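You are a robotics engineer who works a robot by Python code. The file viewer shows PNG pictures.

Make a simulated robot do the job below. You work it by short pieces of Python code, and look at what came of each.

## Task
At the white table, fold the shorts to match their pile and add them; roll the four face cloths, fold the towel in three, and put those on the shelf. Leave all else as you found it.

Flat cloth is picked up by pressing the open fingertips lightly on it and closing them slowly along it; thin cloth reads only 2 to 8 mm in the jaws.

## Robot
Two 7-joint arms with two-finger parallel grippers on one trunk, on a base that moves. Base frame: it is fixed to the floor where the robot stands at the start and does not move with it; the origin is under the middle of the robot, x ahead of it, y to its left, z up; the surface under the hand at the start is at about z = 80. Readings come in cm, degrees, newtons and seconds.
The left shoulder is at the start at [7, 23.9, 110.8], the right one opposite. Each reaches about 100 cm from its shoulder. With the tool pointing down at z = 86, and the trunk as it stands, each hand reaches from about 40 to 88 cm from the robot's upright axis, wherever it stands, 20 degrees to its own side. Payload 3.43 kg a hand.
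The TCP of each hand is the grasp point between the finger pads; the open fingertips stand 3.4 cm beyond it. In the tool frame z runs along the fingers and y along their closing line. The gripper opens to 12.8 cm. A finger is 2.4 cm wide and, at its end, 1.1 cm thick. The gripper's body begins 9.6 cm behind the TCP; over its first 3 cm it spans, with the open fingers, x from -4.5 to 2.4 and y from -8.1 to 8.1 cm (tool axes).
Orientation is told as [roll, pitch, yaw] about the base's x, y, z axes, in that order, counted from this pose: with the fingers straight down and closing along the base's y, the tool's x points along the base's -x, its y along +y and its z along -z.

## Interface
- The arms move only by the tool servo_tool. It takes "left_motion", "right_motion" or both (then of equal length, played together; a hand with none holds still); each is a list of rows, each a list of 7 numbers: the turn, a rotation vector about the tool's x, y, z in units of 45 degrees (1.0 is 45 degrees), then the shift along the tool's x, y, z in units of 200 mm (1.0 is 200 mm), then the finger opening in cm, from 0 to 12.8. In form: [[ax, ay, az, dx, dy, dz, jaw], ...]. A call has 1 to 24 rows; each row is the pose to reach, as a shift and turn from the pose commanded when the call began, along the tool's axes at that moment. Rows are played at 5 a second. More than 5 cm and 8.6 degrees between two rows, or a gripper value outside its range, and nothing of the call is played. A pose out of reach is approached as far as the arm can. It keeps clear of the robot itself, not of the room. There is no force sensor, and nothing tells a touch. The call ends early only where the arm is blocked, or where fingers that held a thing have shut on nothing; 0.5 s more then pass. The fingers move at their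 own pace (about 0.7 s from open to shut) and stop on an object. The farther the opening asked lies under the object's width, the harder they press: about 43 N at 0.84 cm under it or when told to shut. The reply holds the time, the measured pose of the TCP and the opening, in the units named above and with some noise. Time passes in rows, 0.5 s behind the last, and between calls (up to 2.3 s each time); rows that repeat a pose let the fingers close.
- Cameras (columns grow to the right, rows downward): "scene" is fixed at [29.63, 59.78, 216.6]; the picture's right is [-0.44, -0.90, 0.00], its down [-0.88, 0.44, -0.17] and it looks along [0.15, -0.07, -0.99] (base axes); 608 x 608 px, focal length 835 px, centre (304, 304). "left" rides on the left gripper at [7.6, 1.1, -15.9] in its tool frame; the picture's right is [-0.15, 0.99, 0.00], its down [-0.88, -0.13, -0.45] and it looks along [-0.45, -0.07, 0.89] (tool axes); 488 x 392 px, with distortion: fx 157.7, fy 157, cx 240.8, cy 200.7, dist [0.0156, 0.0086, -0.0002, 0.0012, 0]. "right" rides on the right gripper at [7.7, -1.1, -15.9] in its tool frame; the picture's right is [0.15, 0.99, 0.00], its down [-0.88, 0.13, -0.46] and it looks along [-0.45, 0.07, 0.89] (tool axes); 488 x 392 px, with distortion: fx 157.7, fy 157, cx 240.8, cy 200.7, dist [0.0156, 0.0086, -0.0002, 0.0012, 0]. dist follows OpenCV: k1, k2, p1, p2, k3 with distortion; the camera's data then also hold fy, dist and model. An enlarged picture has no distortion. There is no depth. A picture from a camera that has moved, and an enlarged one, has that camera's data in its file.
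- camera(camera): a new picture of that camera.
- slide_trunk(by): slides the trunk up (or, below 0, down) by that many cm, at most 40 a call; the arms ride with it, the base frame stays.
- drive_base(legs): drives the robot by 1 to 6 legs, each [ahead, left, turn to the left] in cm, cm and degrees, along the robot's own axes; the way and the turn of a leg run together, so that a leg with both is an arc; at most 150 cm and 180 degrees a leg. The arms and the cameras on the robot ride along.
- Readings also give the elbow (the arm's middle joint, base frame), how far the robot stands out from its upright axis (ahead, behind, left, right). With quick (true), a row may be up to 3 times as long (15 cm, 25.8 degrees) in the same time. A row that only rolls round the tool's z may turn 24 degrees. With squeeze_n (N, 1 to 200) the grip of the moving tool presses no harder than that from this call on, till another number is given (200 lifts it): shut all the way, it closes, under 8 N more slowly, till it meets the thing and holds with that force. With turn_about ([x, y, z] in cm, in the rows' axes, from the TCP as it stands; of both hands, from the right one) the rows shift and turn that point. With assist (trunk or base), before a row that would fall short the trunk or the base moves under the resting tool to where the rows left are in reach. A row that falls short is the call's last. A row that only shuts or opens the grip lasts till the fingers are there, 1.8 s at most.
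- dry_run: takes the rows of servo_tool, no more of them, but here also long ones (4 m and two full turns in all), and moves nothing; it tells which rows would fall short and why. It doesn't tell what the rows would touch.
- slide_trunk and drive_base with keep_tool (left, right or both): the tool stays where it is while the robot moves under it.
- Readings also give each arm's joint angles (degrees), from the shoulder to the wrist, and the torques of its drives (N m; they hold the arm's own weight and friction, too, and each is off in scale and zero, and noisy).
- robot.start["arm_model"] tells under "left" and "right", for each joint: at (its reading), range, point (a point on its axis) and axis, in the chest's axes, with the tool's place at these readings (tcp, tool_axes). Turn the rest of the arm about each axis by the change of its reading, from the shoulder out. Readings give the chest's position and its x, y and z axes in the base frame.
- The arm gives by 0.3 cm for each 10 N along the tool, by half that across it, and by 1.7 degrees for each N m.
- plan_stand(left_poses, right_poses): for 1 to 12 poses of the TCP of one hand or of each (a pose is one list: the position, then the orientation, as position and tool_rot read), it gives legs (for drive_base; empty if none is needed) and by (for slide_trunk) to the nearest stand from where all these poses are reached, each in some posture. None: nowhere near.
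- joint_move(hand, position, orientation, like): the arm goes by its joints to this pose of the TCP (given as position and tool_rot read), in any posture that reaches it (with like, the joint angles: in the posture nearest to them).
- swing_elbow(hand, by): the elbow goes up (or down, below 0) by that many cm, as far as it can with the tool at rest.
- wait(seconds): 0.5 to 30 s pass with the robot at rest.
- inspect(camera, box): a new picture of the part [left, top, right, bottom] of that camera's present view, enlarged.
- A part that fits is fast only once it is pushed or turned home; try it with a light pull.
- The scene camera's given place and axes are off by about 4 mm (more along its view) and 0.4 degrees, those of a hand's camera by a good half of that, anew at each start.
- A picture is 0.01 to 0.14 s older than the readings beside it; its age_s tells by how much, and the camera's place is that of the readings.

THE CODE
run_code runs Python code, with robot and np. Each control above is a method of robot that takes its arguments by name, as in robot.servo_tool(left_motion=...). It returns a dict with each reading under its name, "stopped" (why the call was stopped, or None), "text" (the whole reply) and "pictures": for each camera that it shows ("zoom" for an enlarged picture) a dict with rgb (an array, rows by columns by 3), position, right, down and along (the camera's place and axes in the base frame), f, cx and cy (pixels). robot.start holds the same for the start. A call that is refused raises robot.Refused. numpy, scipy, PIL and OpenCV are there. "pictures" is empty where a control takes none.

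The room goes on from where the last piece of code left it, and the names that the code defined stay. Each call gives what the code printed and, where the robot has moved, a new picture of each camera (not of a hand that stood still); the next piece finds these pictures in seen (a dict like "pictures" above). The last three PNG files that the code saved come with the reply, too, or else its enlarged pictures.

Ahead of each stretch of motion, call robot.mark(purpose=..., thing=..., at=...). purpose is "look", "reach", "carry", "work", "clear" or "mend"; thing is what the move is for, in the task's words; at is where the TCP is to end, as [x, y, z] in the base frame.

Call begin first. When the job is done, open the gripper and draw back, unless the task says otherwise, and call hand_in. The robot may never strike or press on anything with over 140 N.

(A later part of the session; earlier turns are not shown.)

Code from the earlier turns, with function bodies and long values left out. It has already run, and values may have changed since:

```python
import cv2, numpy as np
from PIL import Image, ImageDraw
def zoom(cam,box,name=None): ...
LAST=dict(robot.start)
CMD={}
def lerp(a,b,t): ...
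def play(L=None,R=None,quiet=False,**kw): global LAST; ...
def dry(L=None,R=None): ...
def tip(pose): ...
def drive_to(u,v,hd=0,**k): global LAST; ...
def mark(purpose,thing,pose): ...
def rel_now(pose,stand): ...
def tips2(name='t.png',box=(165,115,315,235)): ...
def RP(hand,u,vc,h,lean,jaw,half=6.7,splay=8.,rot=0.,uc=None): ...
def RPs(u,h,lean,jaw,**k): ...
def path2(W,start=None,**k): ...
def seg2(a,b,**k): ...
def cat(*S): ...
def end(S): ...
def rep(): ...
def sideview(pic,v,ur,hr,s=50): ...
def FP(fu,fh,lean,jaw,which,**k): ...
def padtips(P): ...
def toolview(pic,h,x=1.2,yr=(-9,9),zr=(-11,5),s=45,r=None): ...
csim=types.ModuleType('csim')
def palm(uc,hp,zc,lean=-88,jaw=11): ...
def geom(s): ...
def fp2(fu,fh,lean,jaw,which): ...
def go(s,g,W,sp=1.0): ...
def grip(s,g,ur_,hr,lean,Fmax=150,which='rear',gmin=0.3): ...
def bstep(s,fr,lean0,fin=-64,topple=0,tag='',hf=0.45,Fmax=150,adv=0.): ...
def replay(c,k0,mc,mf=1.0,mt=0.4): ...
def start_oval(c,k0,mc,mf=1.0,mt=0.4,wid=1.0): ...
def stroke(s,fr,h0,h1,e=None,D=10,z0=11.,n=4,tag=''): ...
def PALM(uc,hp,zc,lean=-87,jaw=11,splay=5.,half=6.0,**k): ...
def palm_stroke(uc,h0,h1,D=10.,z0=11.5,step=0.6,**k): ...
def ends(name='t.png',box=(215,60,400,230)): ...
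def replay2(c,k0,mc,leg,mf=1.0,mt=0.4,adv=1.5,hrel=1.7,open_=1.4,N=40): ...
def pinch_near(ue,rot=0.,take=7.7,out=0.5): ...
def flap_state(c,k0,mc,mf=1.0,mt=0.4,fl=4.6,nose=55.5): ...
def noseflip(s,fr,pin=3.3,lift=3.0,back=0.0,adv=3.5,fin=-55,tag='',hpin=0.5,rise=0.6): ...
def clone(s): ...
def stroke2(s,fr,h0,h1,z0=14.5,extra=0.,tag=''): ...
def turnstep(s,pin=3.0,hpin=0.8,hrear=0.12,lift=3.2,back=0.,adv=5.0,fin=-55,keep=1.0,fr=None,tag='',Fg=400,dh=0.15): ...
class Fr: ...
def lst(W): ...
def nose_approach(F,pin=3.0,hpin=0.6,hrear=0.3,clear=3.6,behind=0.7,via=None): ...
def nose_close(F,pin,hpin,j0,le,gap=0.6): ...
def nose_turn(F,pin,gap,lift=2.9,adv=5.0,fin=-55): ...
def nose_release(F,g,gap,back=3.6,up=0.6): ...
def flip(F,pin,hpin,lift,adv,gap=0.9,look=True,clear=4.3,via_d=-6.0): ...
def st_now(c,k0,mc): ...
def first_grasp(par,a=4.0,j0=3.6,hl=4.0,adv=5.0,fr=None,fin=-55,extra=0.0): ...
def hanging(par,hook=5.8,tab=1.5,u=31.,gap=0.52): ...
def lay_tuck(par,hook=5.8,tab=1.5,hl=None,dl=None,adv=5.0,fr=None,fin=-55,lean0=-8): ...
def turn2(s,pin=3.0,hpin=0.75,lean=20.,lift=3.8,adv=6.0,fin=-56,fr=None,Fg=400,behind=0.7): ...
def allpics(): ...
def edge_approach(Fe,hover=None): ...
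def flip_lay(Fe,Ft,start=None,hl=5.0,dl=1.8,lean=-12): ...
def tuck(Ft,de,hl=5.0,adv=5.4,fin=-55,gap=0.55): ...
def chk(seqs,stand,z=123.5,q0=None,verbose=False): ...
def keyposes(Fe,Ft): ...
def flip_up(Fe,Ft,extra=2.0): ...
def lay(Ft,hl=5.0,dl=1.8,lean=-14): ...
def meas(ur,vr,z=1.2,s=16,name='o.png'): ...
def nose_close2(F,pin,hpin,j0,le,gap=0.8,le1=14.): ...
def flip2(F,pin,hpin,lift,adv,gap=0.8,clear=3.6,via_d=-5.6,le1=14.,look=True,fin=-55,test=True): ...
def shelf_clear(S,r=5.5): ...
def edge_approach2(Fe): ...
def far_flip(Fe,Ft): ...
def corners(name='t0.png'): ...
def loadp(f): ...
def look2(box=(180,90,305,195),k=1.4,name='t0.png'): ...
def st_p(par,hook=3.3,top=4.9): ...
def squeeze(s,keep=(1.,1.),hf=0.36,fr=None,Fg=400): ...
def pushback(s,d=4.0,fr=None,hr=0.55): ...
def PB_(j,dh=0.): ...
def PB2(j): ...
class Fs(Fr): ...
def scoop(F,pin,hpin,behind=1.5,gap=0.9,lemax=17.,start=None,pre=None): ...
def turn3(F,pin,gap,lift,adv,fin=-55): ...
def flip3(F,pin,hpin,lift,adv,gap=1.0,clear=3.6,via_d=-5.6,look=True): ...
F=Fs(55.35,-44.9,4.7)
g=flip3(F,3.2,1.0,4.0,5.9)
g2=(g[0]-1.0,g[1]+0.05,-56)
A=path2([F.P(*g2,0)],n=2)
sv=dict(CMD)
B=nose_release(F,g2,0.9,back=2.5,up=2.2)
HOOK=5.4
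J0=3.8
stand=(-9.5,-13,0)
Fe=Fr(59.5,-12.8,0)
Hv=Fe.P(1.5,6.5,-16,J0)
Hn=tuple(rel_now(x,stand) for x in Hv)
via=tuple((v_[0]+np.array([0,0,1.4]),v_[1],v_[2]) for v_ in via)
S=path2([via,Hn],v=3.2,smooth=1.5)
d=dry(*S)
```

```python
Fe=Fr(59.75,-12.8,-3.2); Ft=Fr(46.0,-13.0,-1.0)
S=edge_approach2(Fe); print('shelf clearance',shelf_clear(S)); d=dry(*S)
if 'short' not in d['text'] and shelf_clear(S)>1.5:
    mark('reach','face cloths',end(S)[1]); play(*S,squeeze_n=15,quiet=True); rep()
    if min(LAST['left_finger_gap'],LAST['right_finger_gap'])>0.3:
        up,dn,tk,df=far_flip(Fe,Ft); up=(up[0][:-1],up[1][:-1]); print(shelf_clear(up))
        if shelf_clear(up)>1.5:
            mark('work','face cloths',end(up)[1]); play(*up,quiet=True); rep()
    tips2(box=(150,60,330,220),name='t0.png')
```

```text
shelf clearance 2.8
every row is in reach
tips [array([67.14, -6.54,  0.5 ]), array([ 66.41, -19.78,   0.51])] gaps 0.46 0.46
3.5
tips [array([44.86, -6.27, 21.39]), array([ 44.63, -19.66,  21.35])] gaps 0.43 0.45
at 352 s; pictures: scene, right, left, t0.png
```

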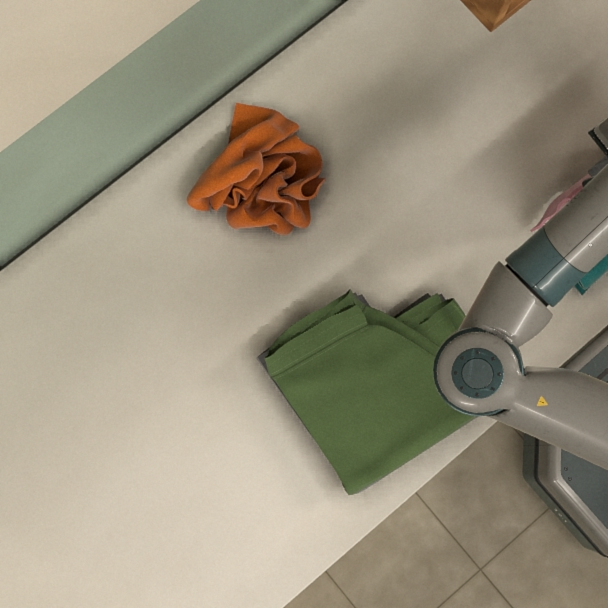

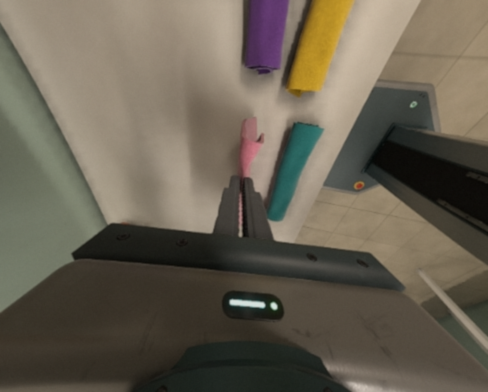

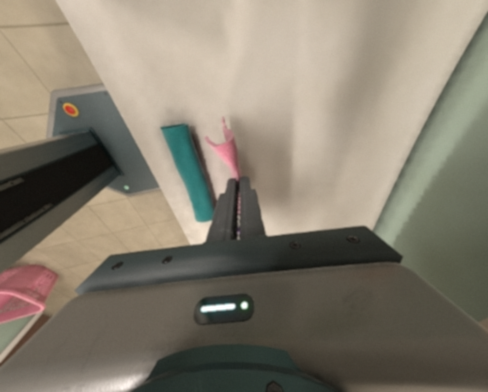

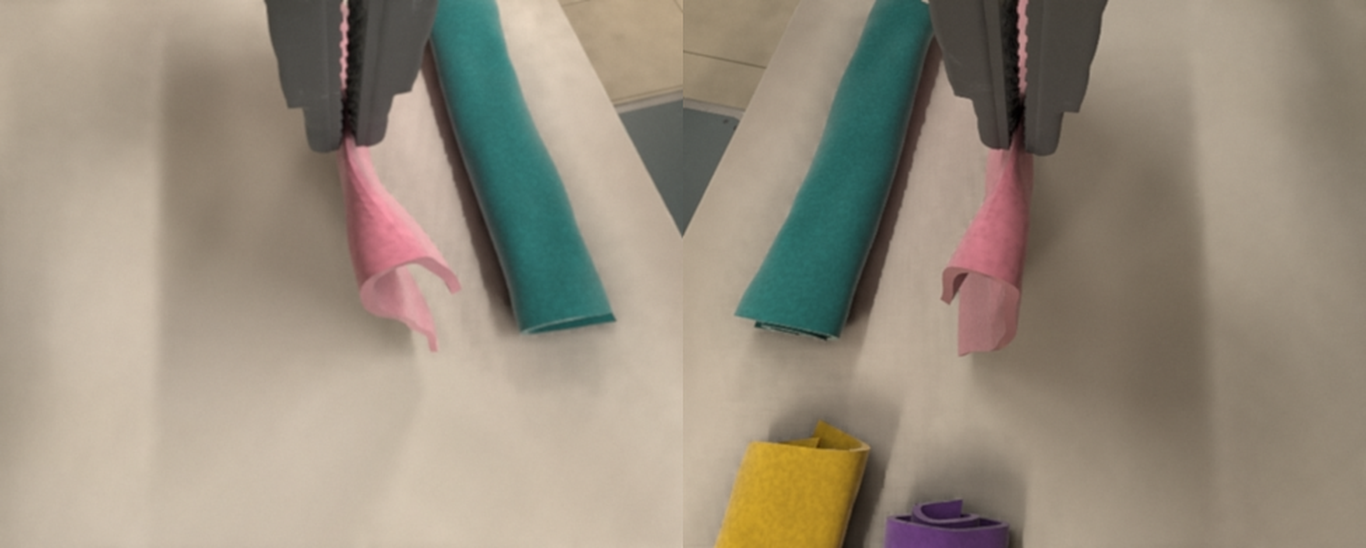

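```python
Ll=26.3-HOOK-1.6
S=path2([Ft.P(2.8,Ll-1.1,-10,0),Ft.P(Ll+1.8-8.5,8.5,-30,0),Ft.P(16.6,6.8,-40,0)],v=2.0,smooth=1.5)
print(shelf_clear(S)); mark('work','face cloths',end(S)[1]); play(*S,quiet=True); rep(); corners()
pl,pr=meas((40,70),(-32,6),z=0.25,s=15)
```

```text
15.5
tips [array([62.66, -6.58,  6.76]), array([ 62.38, -19.92,   6.8 ])] gaps 0.42 0.43
at 355 s; pictures: scene, right, left, t0.png, o.png
```

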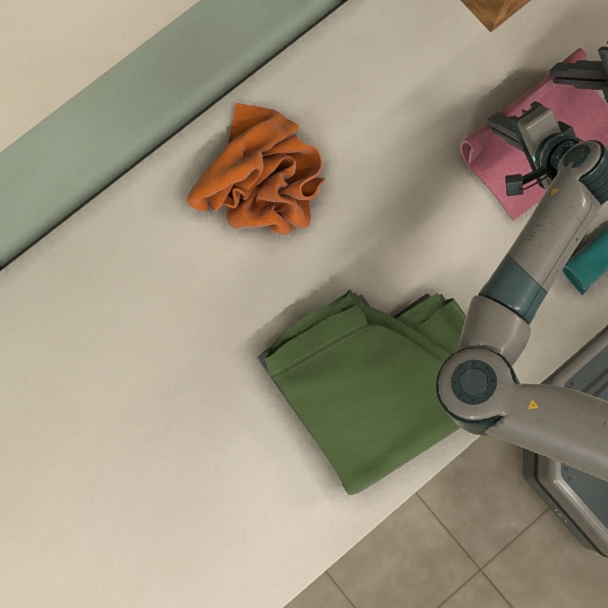

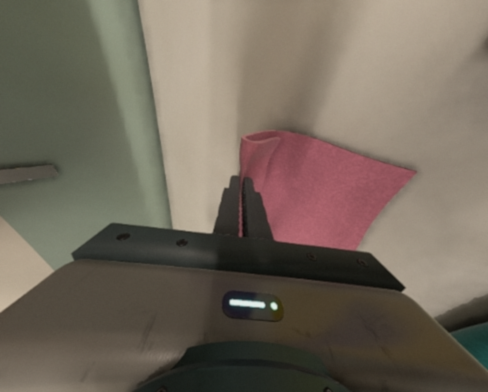

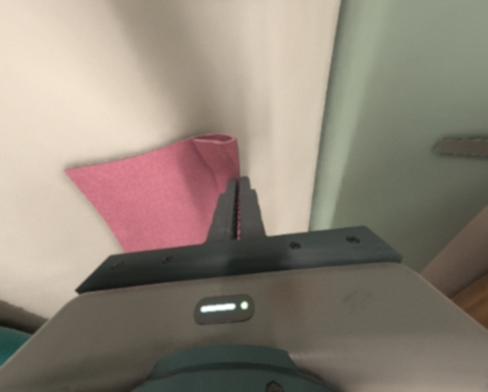

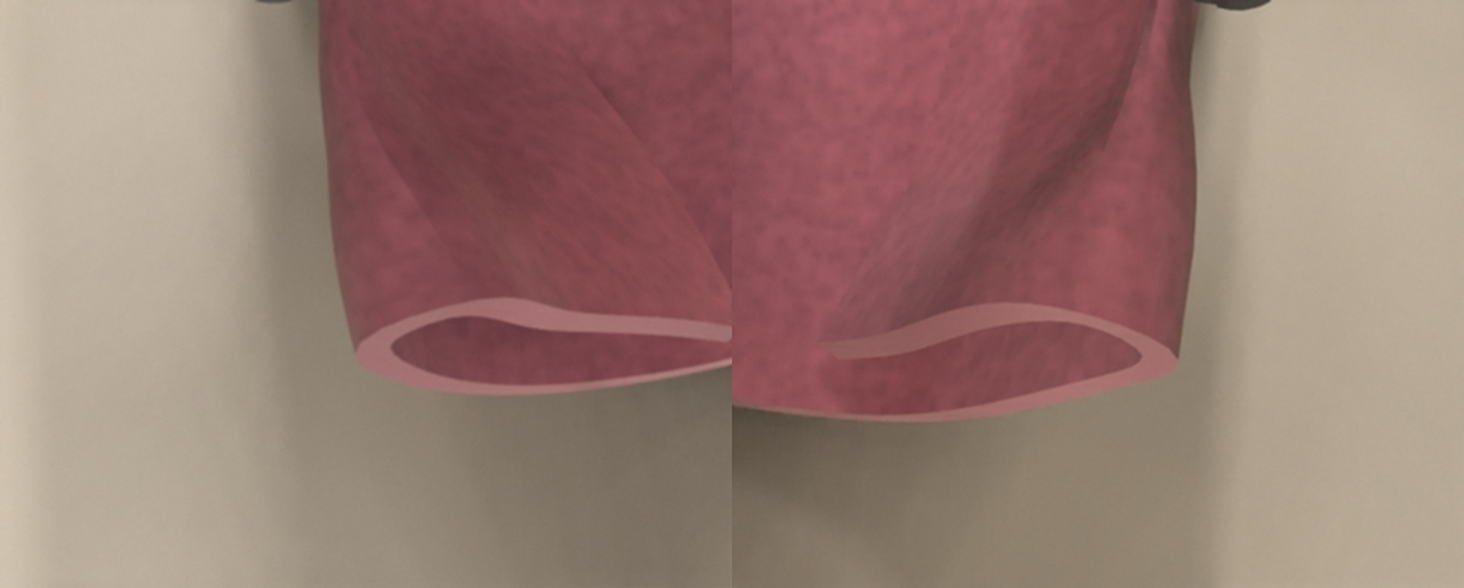

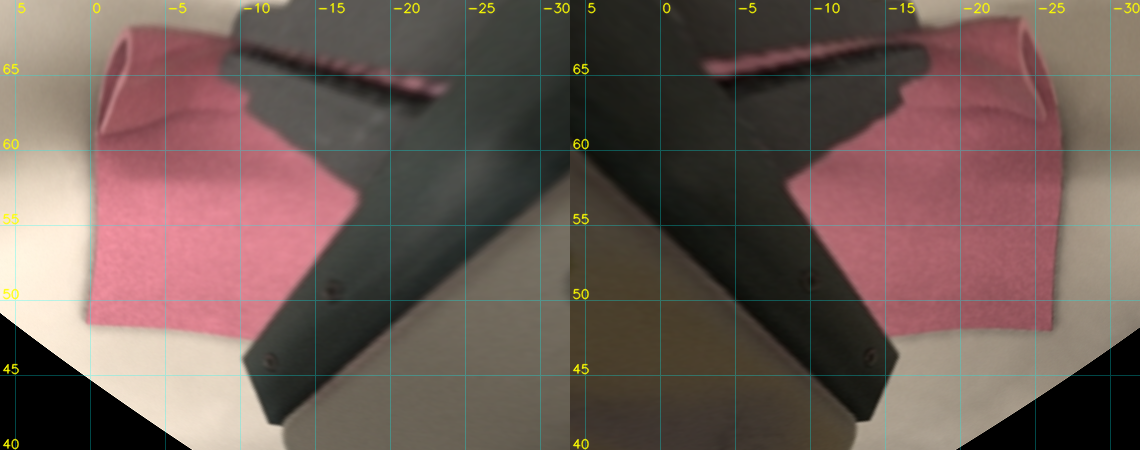

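```python
Ft=Fr(48.0,-13.1,-1.0)
S=path2([Ft.P(13.3,6.3,-48,0),Ft.P(11.9,4.8,-52,0)],v=0.8,w=6,smooth=0.6)
mark('work','face cloths',end(S)[1]); play(*S,quiet=True); rep(); look2(box=(180,100,305,205),k=1.2)
```

```text
tips [array([60.03, -6.57,  4.9 ]), array([ 59.71, -19.9 ,   4.79])] gaps 0.42 0.43
at 357 s; pictures: scene, right, left, t0.png
```

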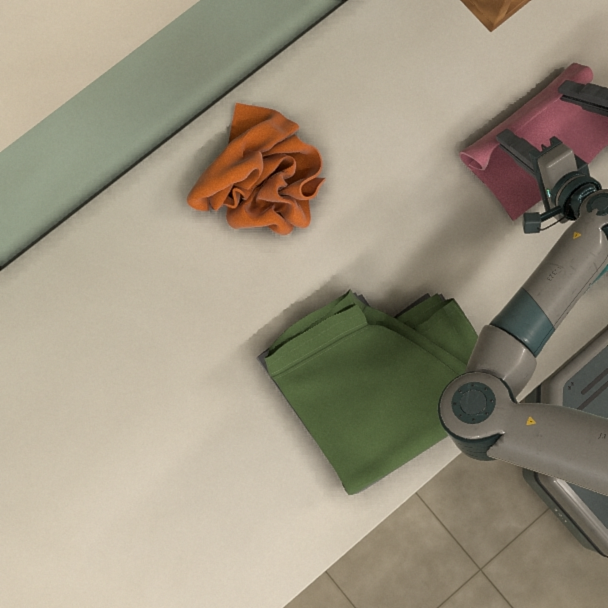

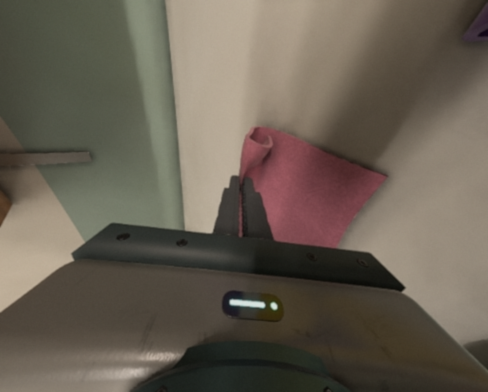

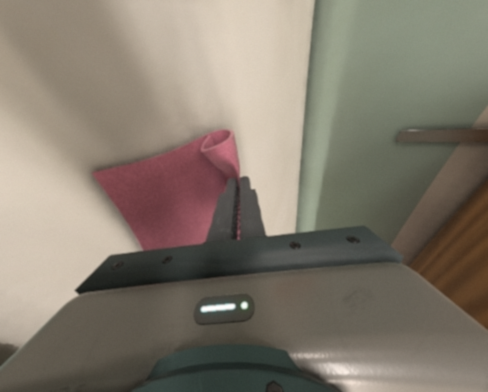

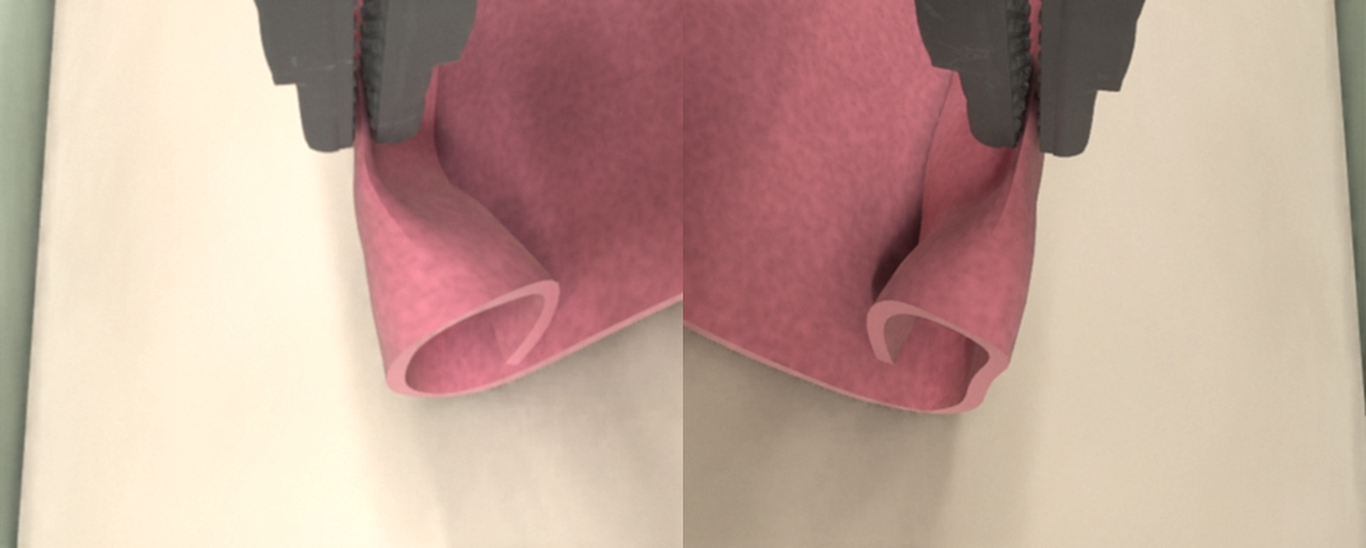

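```python
g=(9.3,2.0,-55)
S=path2([Ft.P(10.5,3.5,-54,0),Ft.P(*g,0)],v=0.9,w=6,smooth=0.6)
mark('work','face cloths',end(S)[1]); play(*S,quiet=True); rep(); look2(box=(180,100,305,205),k=1.2)
pl,pr=meas((40,70),(-32,6),z=1.2,s=15)
```

```text
tips [array([57.43, -6.54,  2.12]), array([ 57.11, -19.9 ,   2.05])] gaps 0.42 0.43
at 359 s; pictures: scene, right, left, t0.png, o.png
```

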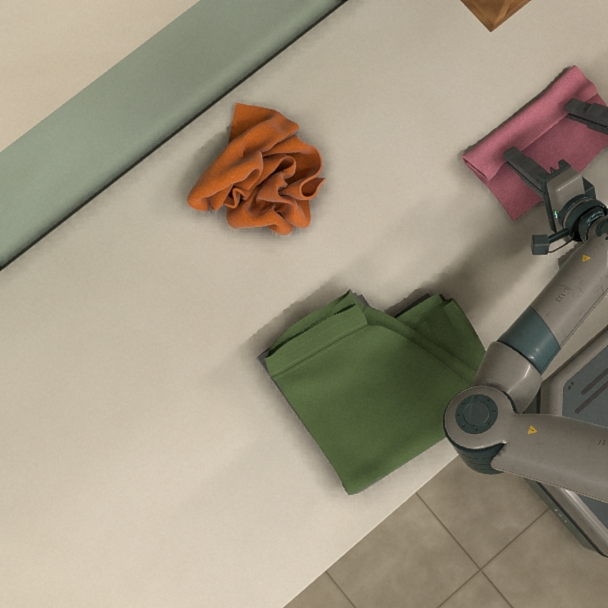

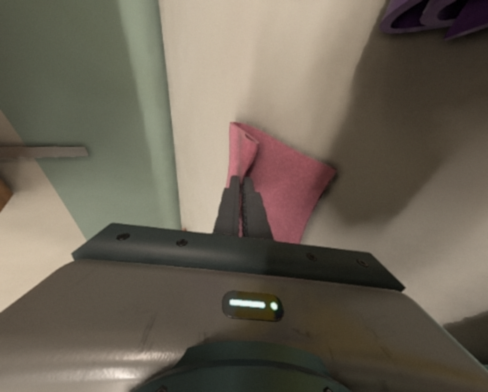

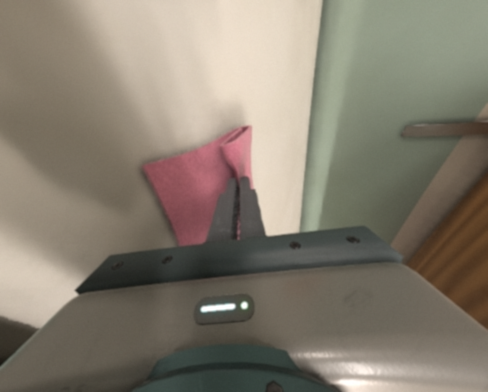

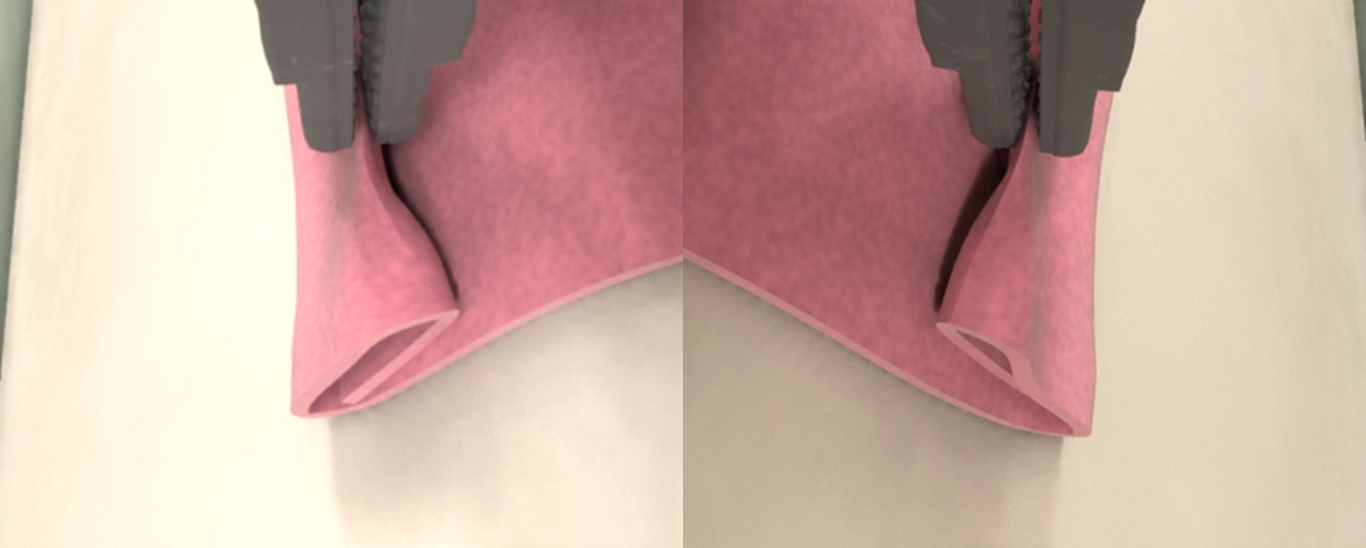

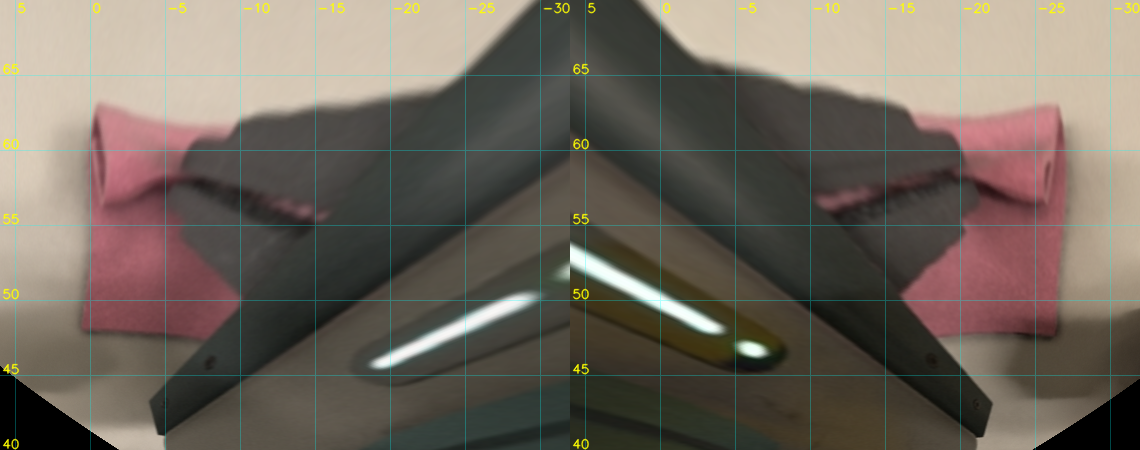

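```python
g=(10.9,2.05,-55)
A=path2([Ft.P(*g,0)],n=3)
sv=dict(CMD); CMD['left'],CMD['right']=end(A)
B=nose_release(Ft,g,0.5,back=2.6,up=1.3); CMD.update(sv)
mark('work','face cloths',end(A)[1]); play(*A,quiet=True)
mark('clear','face cloths',end(B)[1]); play(*B,quiet=True); rep()
look2(k=1.2); pl,pr=meas((40,70),(-32,6),z=1.2,s=15)
```

```text
tips [array([57.53, -6.52,  4.56]), array([ 57.24, -19.85,   4.56])] gaps 3.71 3.73
at 362 s; pictures: scene, right, left, t0.png, o.png
```

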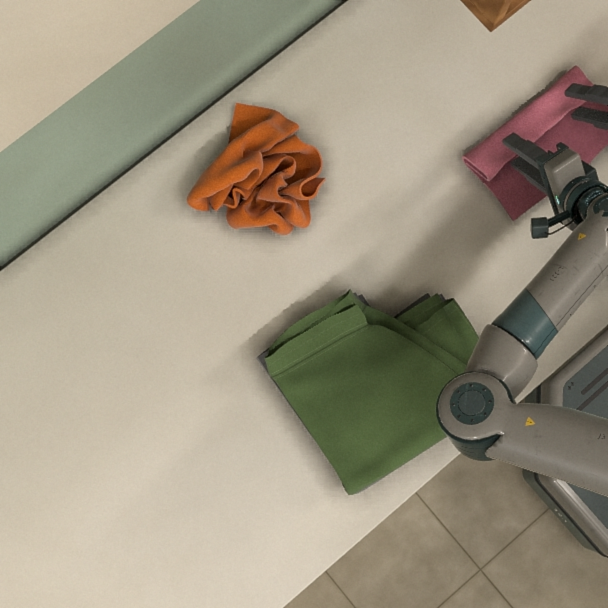

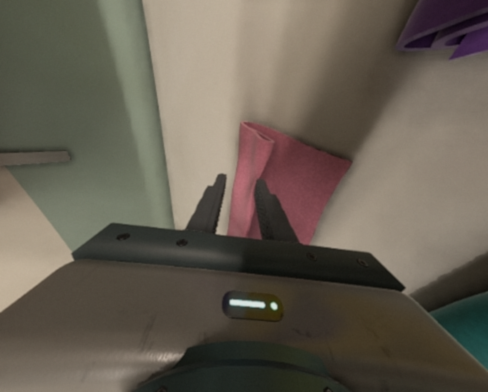

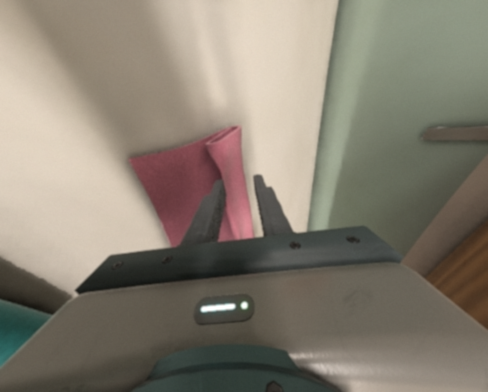

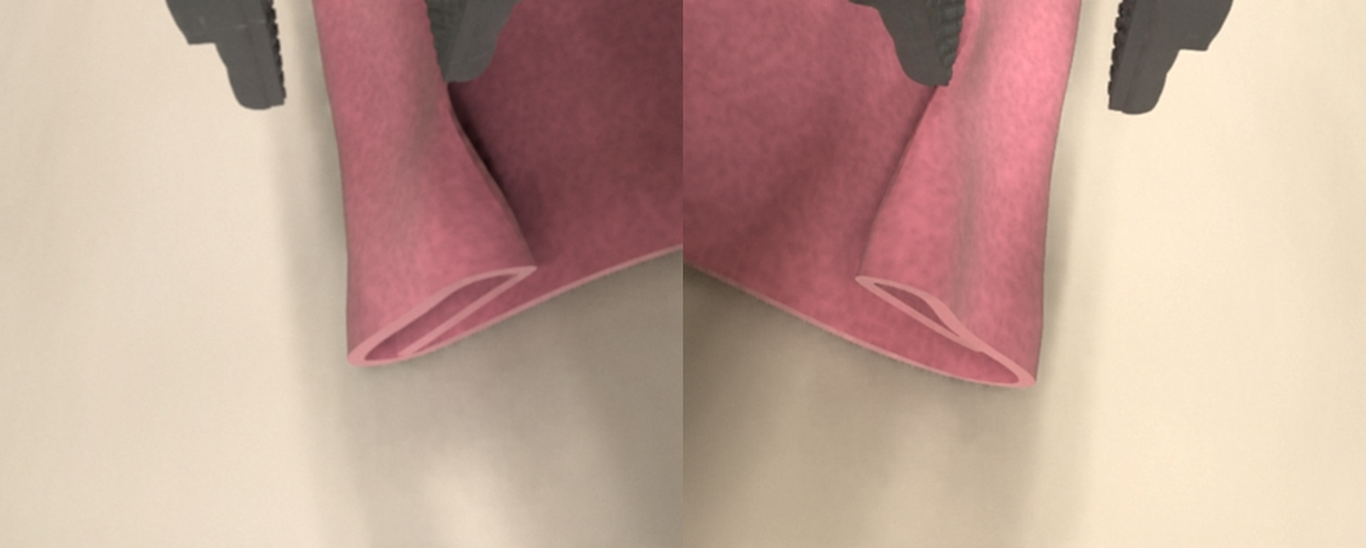

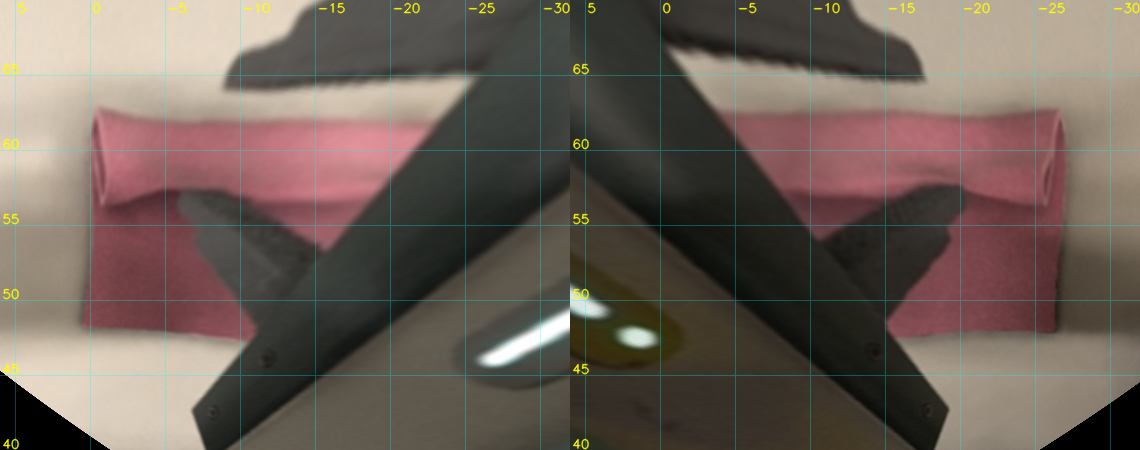

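```python
F=Fs(61.9,-13.1,0.,half=7.3); g=flip3(F,3.0,0.78,4.0,5.5,gap=0.9,clear=3.1,via_d=-5.6); print(g)
```

```text
every row is in reach
shelf 2.4
tips [array([59.39, -5.86,  0.88]), array([ 59.31, -20.24,   0.87])] gaps 1.23 1.54
tips [array([53.88, -5.82,  2.12]), array([ 53.76, -20.31,   2.05])] gaps 0.98 1.15
(-8.05, np.float64(2.0468128620045882), -55)
at 370 s; pictures: scene, right, left, t1.png, t0.png
```

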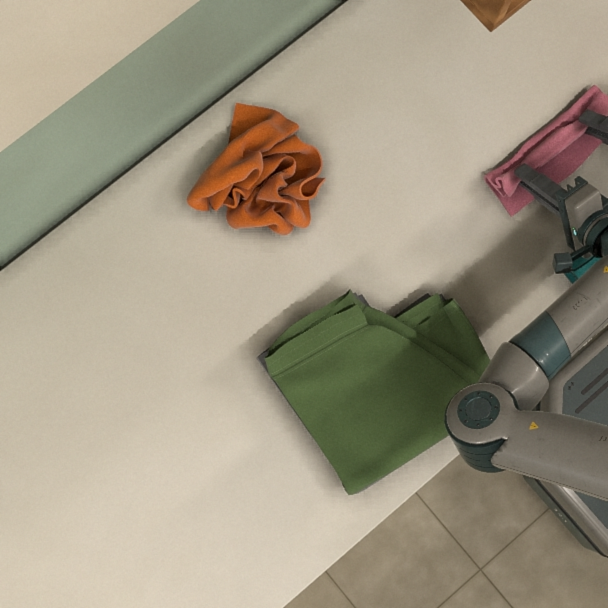

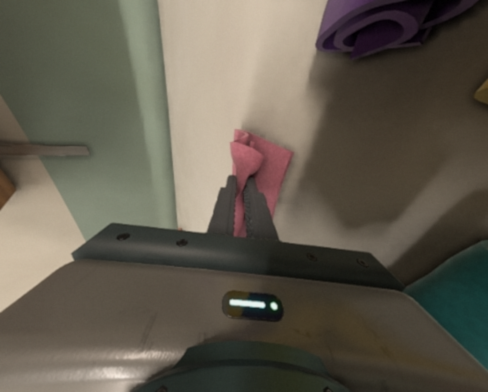

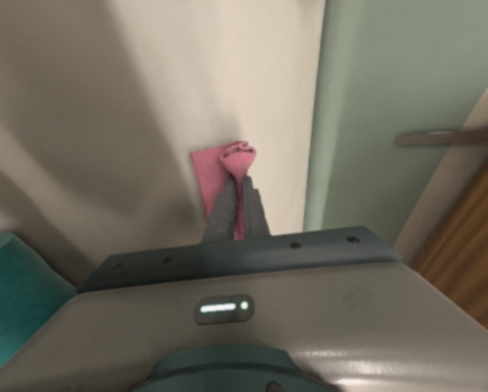

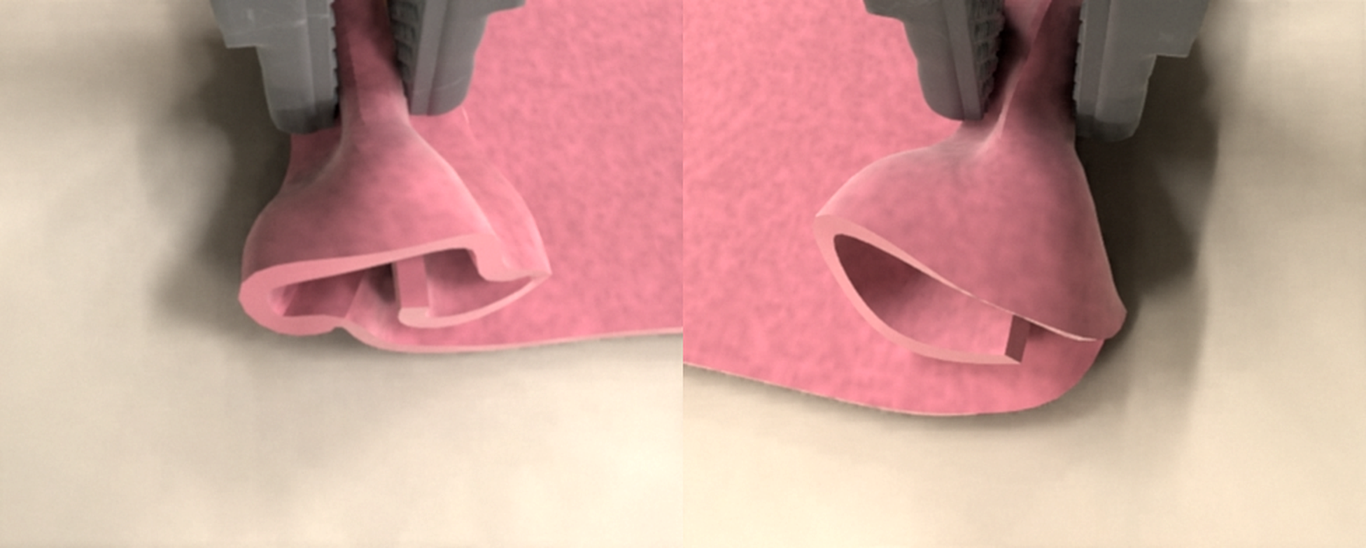

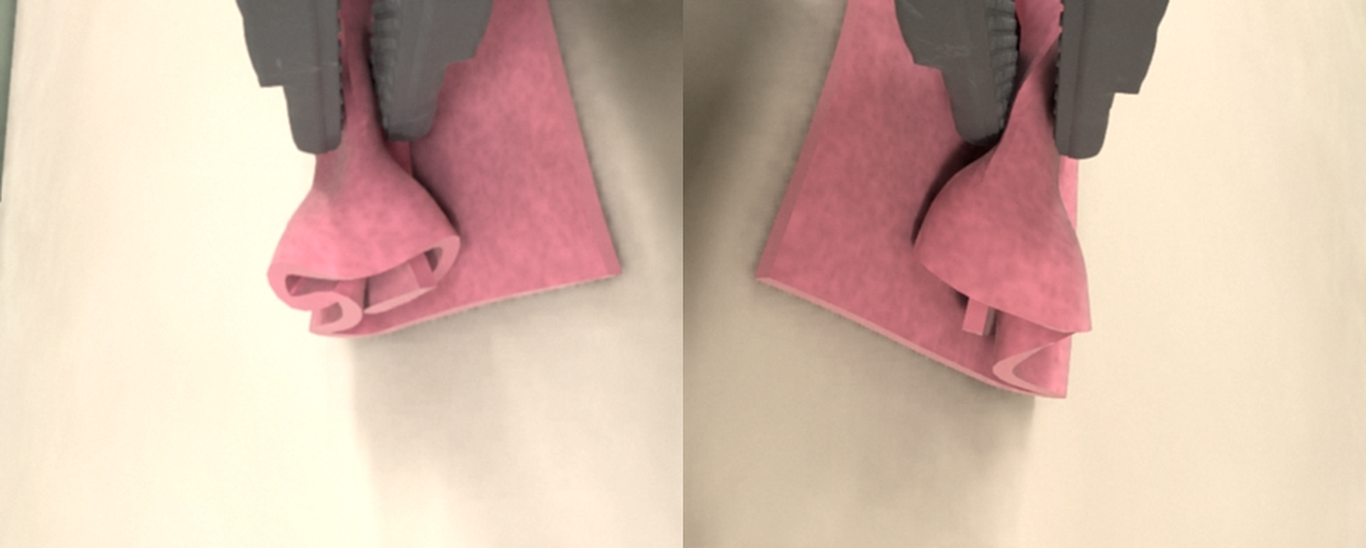

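```python
pl,pr=meas((40,70),(-32,6),z=1.2,s=15)
a=zoom('left',(205,128,270,180)); b=zoom('right',(215,122,280,174))
im=np.hstack([a['rgb'][::-1,::-1],b['rgb'][::-1,::-1]]); Image.fromarray(im).resize((1464,588),Image.LANCZOS).save('t0.png')
zoom('scene',(475,80,608,220),'s.png')
```

```text
at 370 s; pictures: o.png, t0.png, s.png
```

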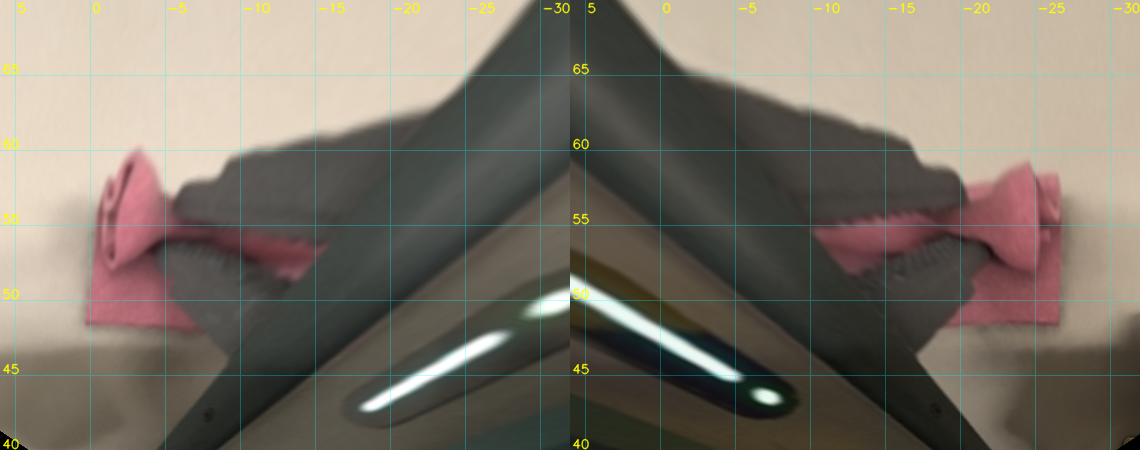

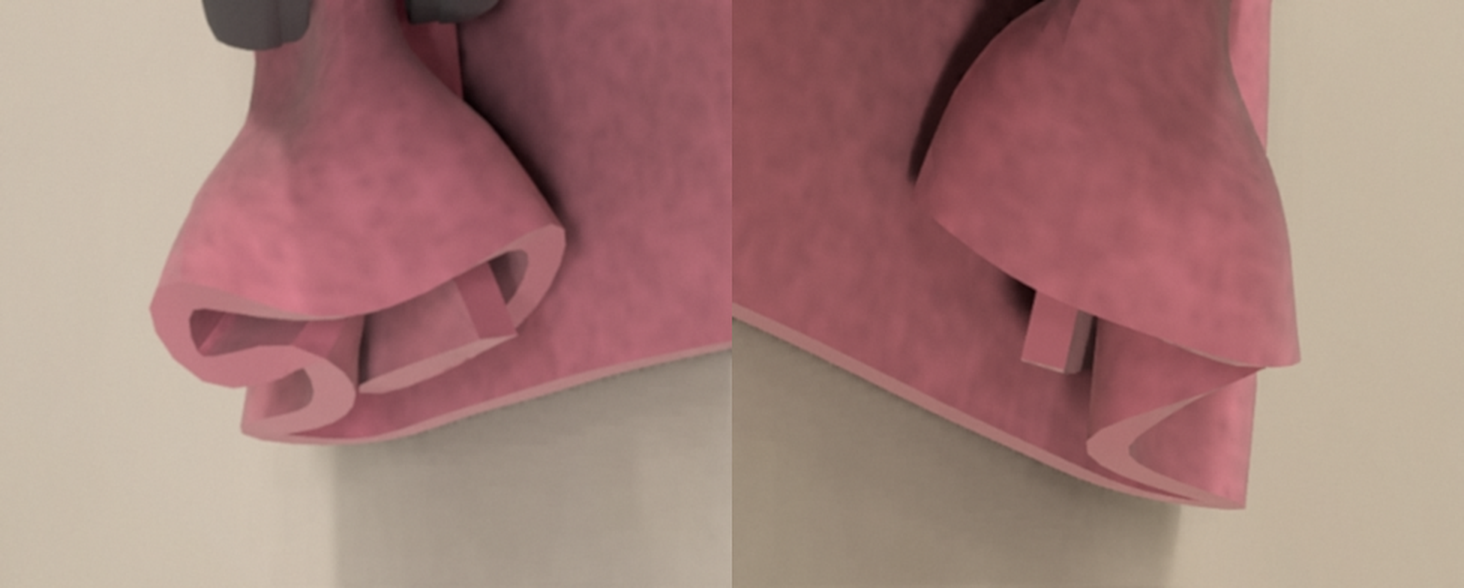

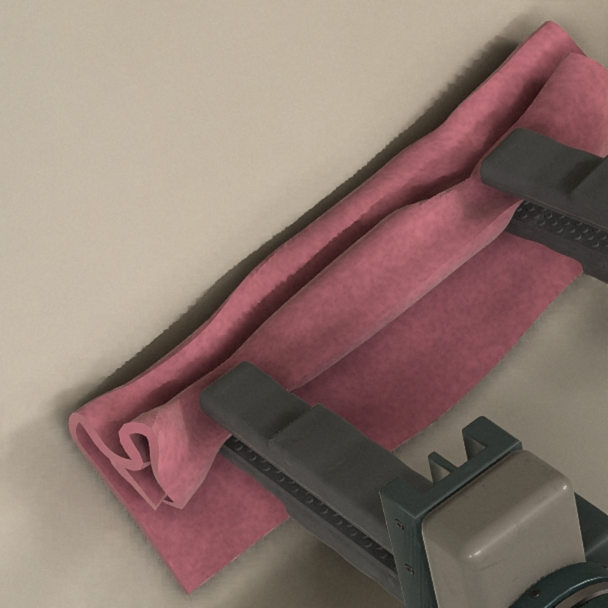

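```python
Ft=Fs(48.3,-13.1,0.,half=7.3,splay=5.)
S=path2([Ft.P(7.0,4.6,-48,0),Ft.P(8.8,7.0,-42,0)],v=1.1,w=6,smooth=0.6)
mark('mend','face cloths',end(S)[1]); play(*S,quiet=True); rep(); look2(box=(180,100,305,205),k=1.1); zoom('scene',(465,70,608,220),'s.png')
```

```text
tips [array([57.05, -5.77,  7.16]), array([ 56.98, -20.26,   7.03])] gaps 0.94 1.1
at 372 s; pictures: scene, right, left, t0.png, s.png
```

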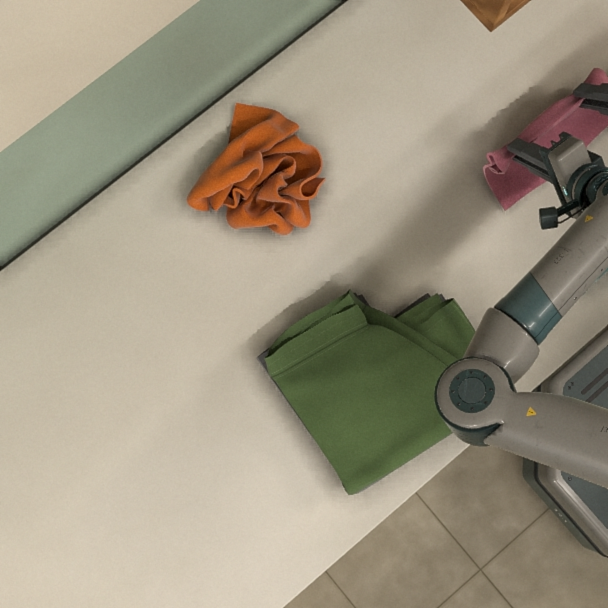

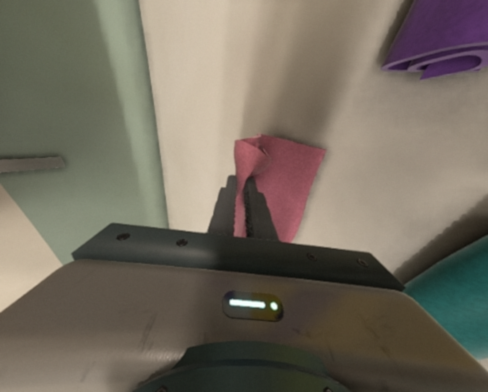

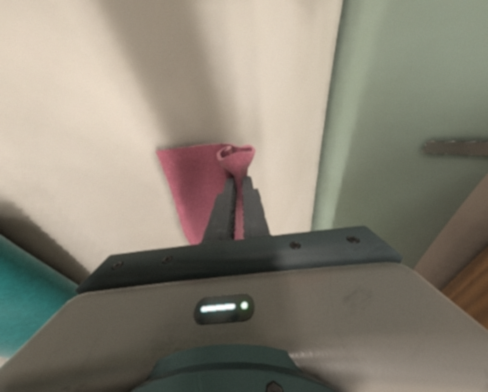

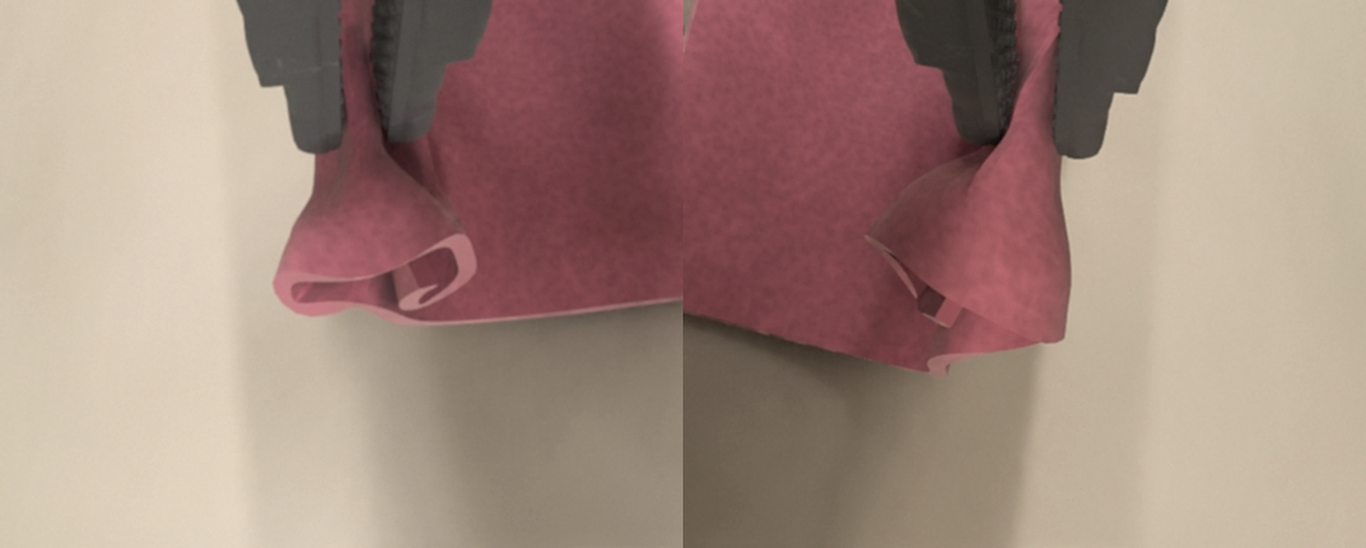

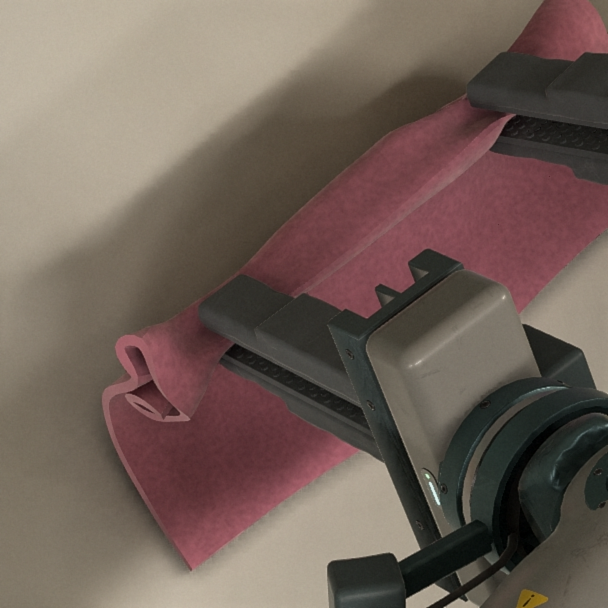

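```python
def scoop_sim(s,pin=3.0,hpin=0.68,behind=1.5,lemax=17.,Fg=500):
    uf,ur_,H=geom(s); up=ur_-pin; j0=pin+behind; LE=lambda j:min(lemax,np.degrees(np.arcsin((hpin-0.05)/(j+0.5))))
    g=fp2(up,hpin+3,LE(j0),j0,'front'); g=go(s,g,[fp2(up,hpin,LE(j0),j0,'front')],sp=2); j=j0
    while j>0.3:
        j-=0.1; g1=fp2(up,hpin,LE(j),j,'front'); s.run(g,g1,0.02); g=g1
        if j<2.2 and s.Fn>Fg: break
    return g
fr=[]; SC={}
for ip,(c,k0,mc) in enumerate([(1.0,0.7,0.6),(1.1,0.6,1.0),(1.2,0.6,0.7)]):
    for pin in (2.6,3.5):
        s=csim.Sim(csim.curve([(1.9,185),(3.5,-5),(1.5,180),(2.9,0)],nose=61.5),c=c,k0=k0,mc=mc,mf=1.6,mt=0.4); s.run(None,None,0.5)
        g=scoop_sim(s,pin); SC[ip,pin]=(s,g); fr.append((s.X.copy(),g,'%d pin%g gap %.1f t%d'%(ip,pin,g[3],s.turn())))
csim.draw(fr,ur=(52,66),name='sim.png',s=34,H=5,cols=3)
```

```text
at 372 s; pictures: sim.png
```

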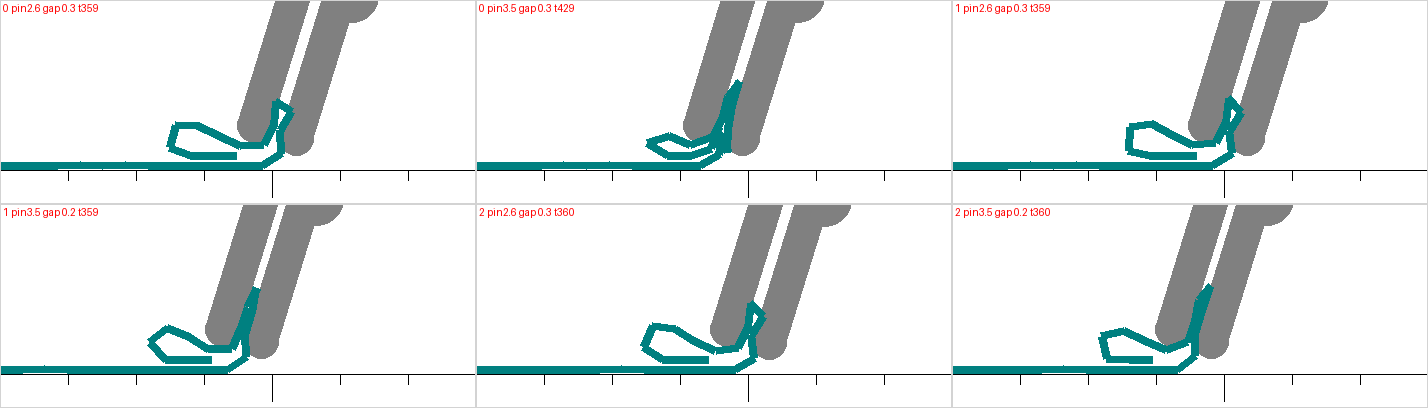

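```python
Ft=Fs(49.8,-13.1,0.,half=7.3,splay=3.)
A=path2([Ft.P(9.6,4.6,-18,0),Ft.P(12.0,1.9,2,0),Ft.P(12.2,1.2,4,0)],v=1.2,w=7,smooth=0.6)
B=path2([Ft.P(12.2,1.25,3,3.0),Ft.P(12.0,3.0,-2,6.0)],start=end(A),n=5)
S=cat(A,B); print(shelf_clear(S))
if shelf_clear(S)>1.5:
    mark('mend','face cloths',end(S)[1]); play(*S,quiet=True); rep(); look2(box=(180,100,305,205),k=1.1); pl,pr=meas((42,70),(-32,6),z=0.8,s=15)
```

```text
3.0
tips [array([61.85, -5.73,  3.08]), array([ 61.73, -20.33,   3.02])] gaps 6.05 6.03
at 376 s; pictures: scene, right, left, t0.png, o.png
```

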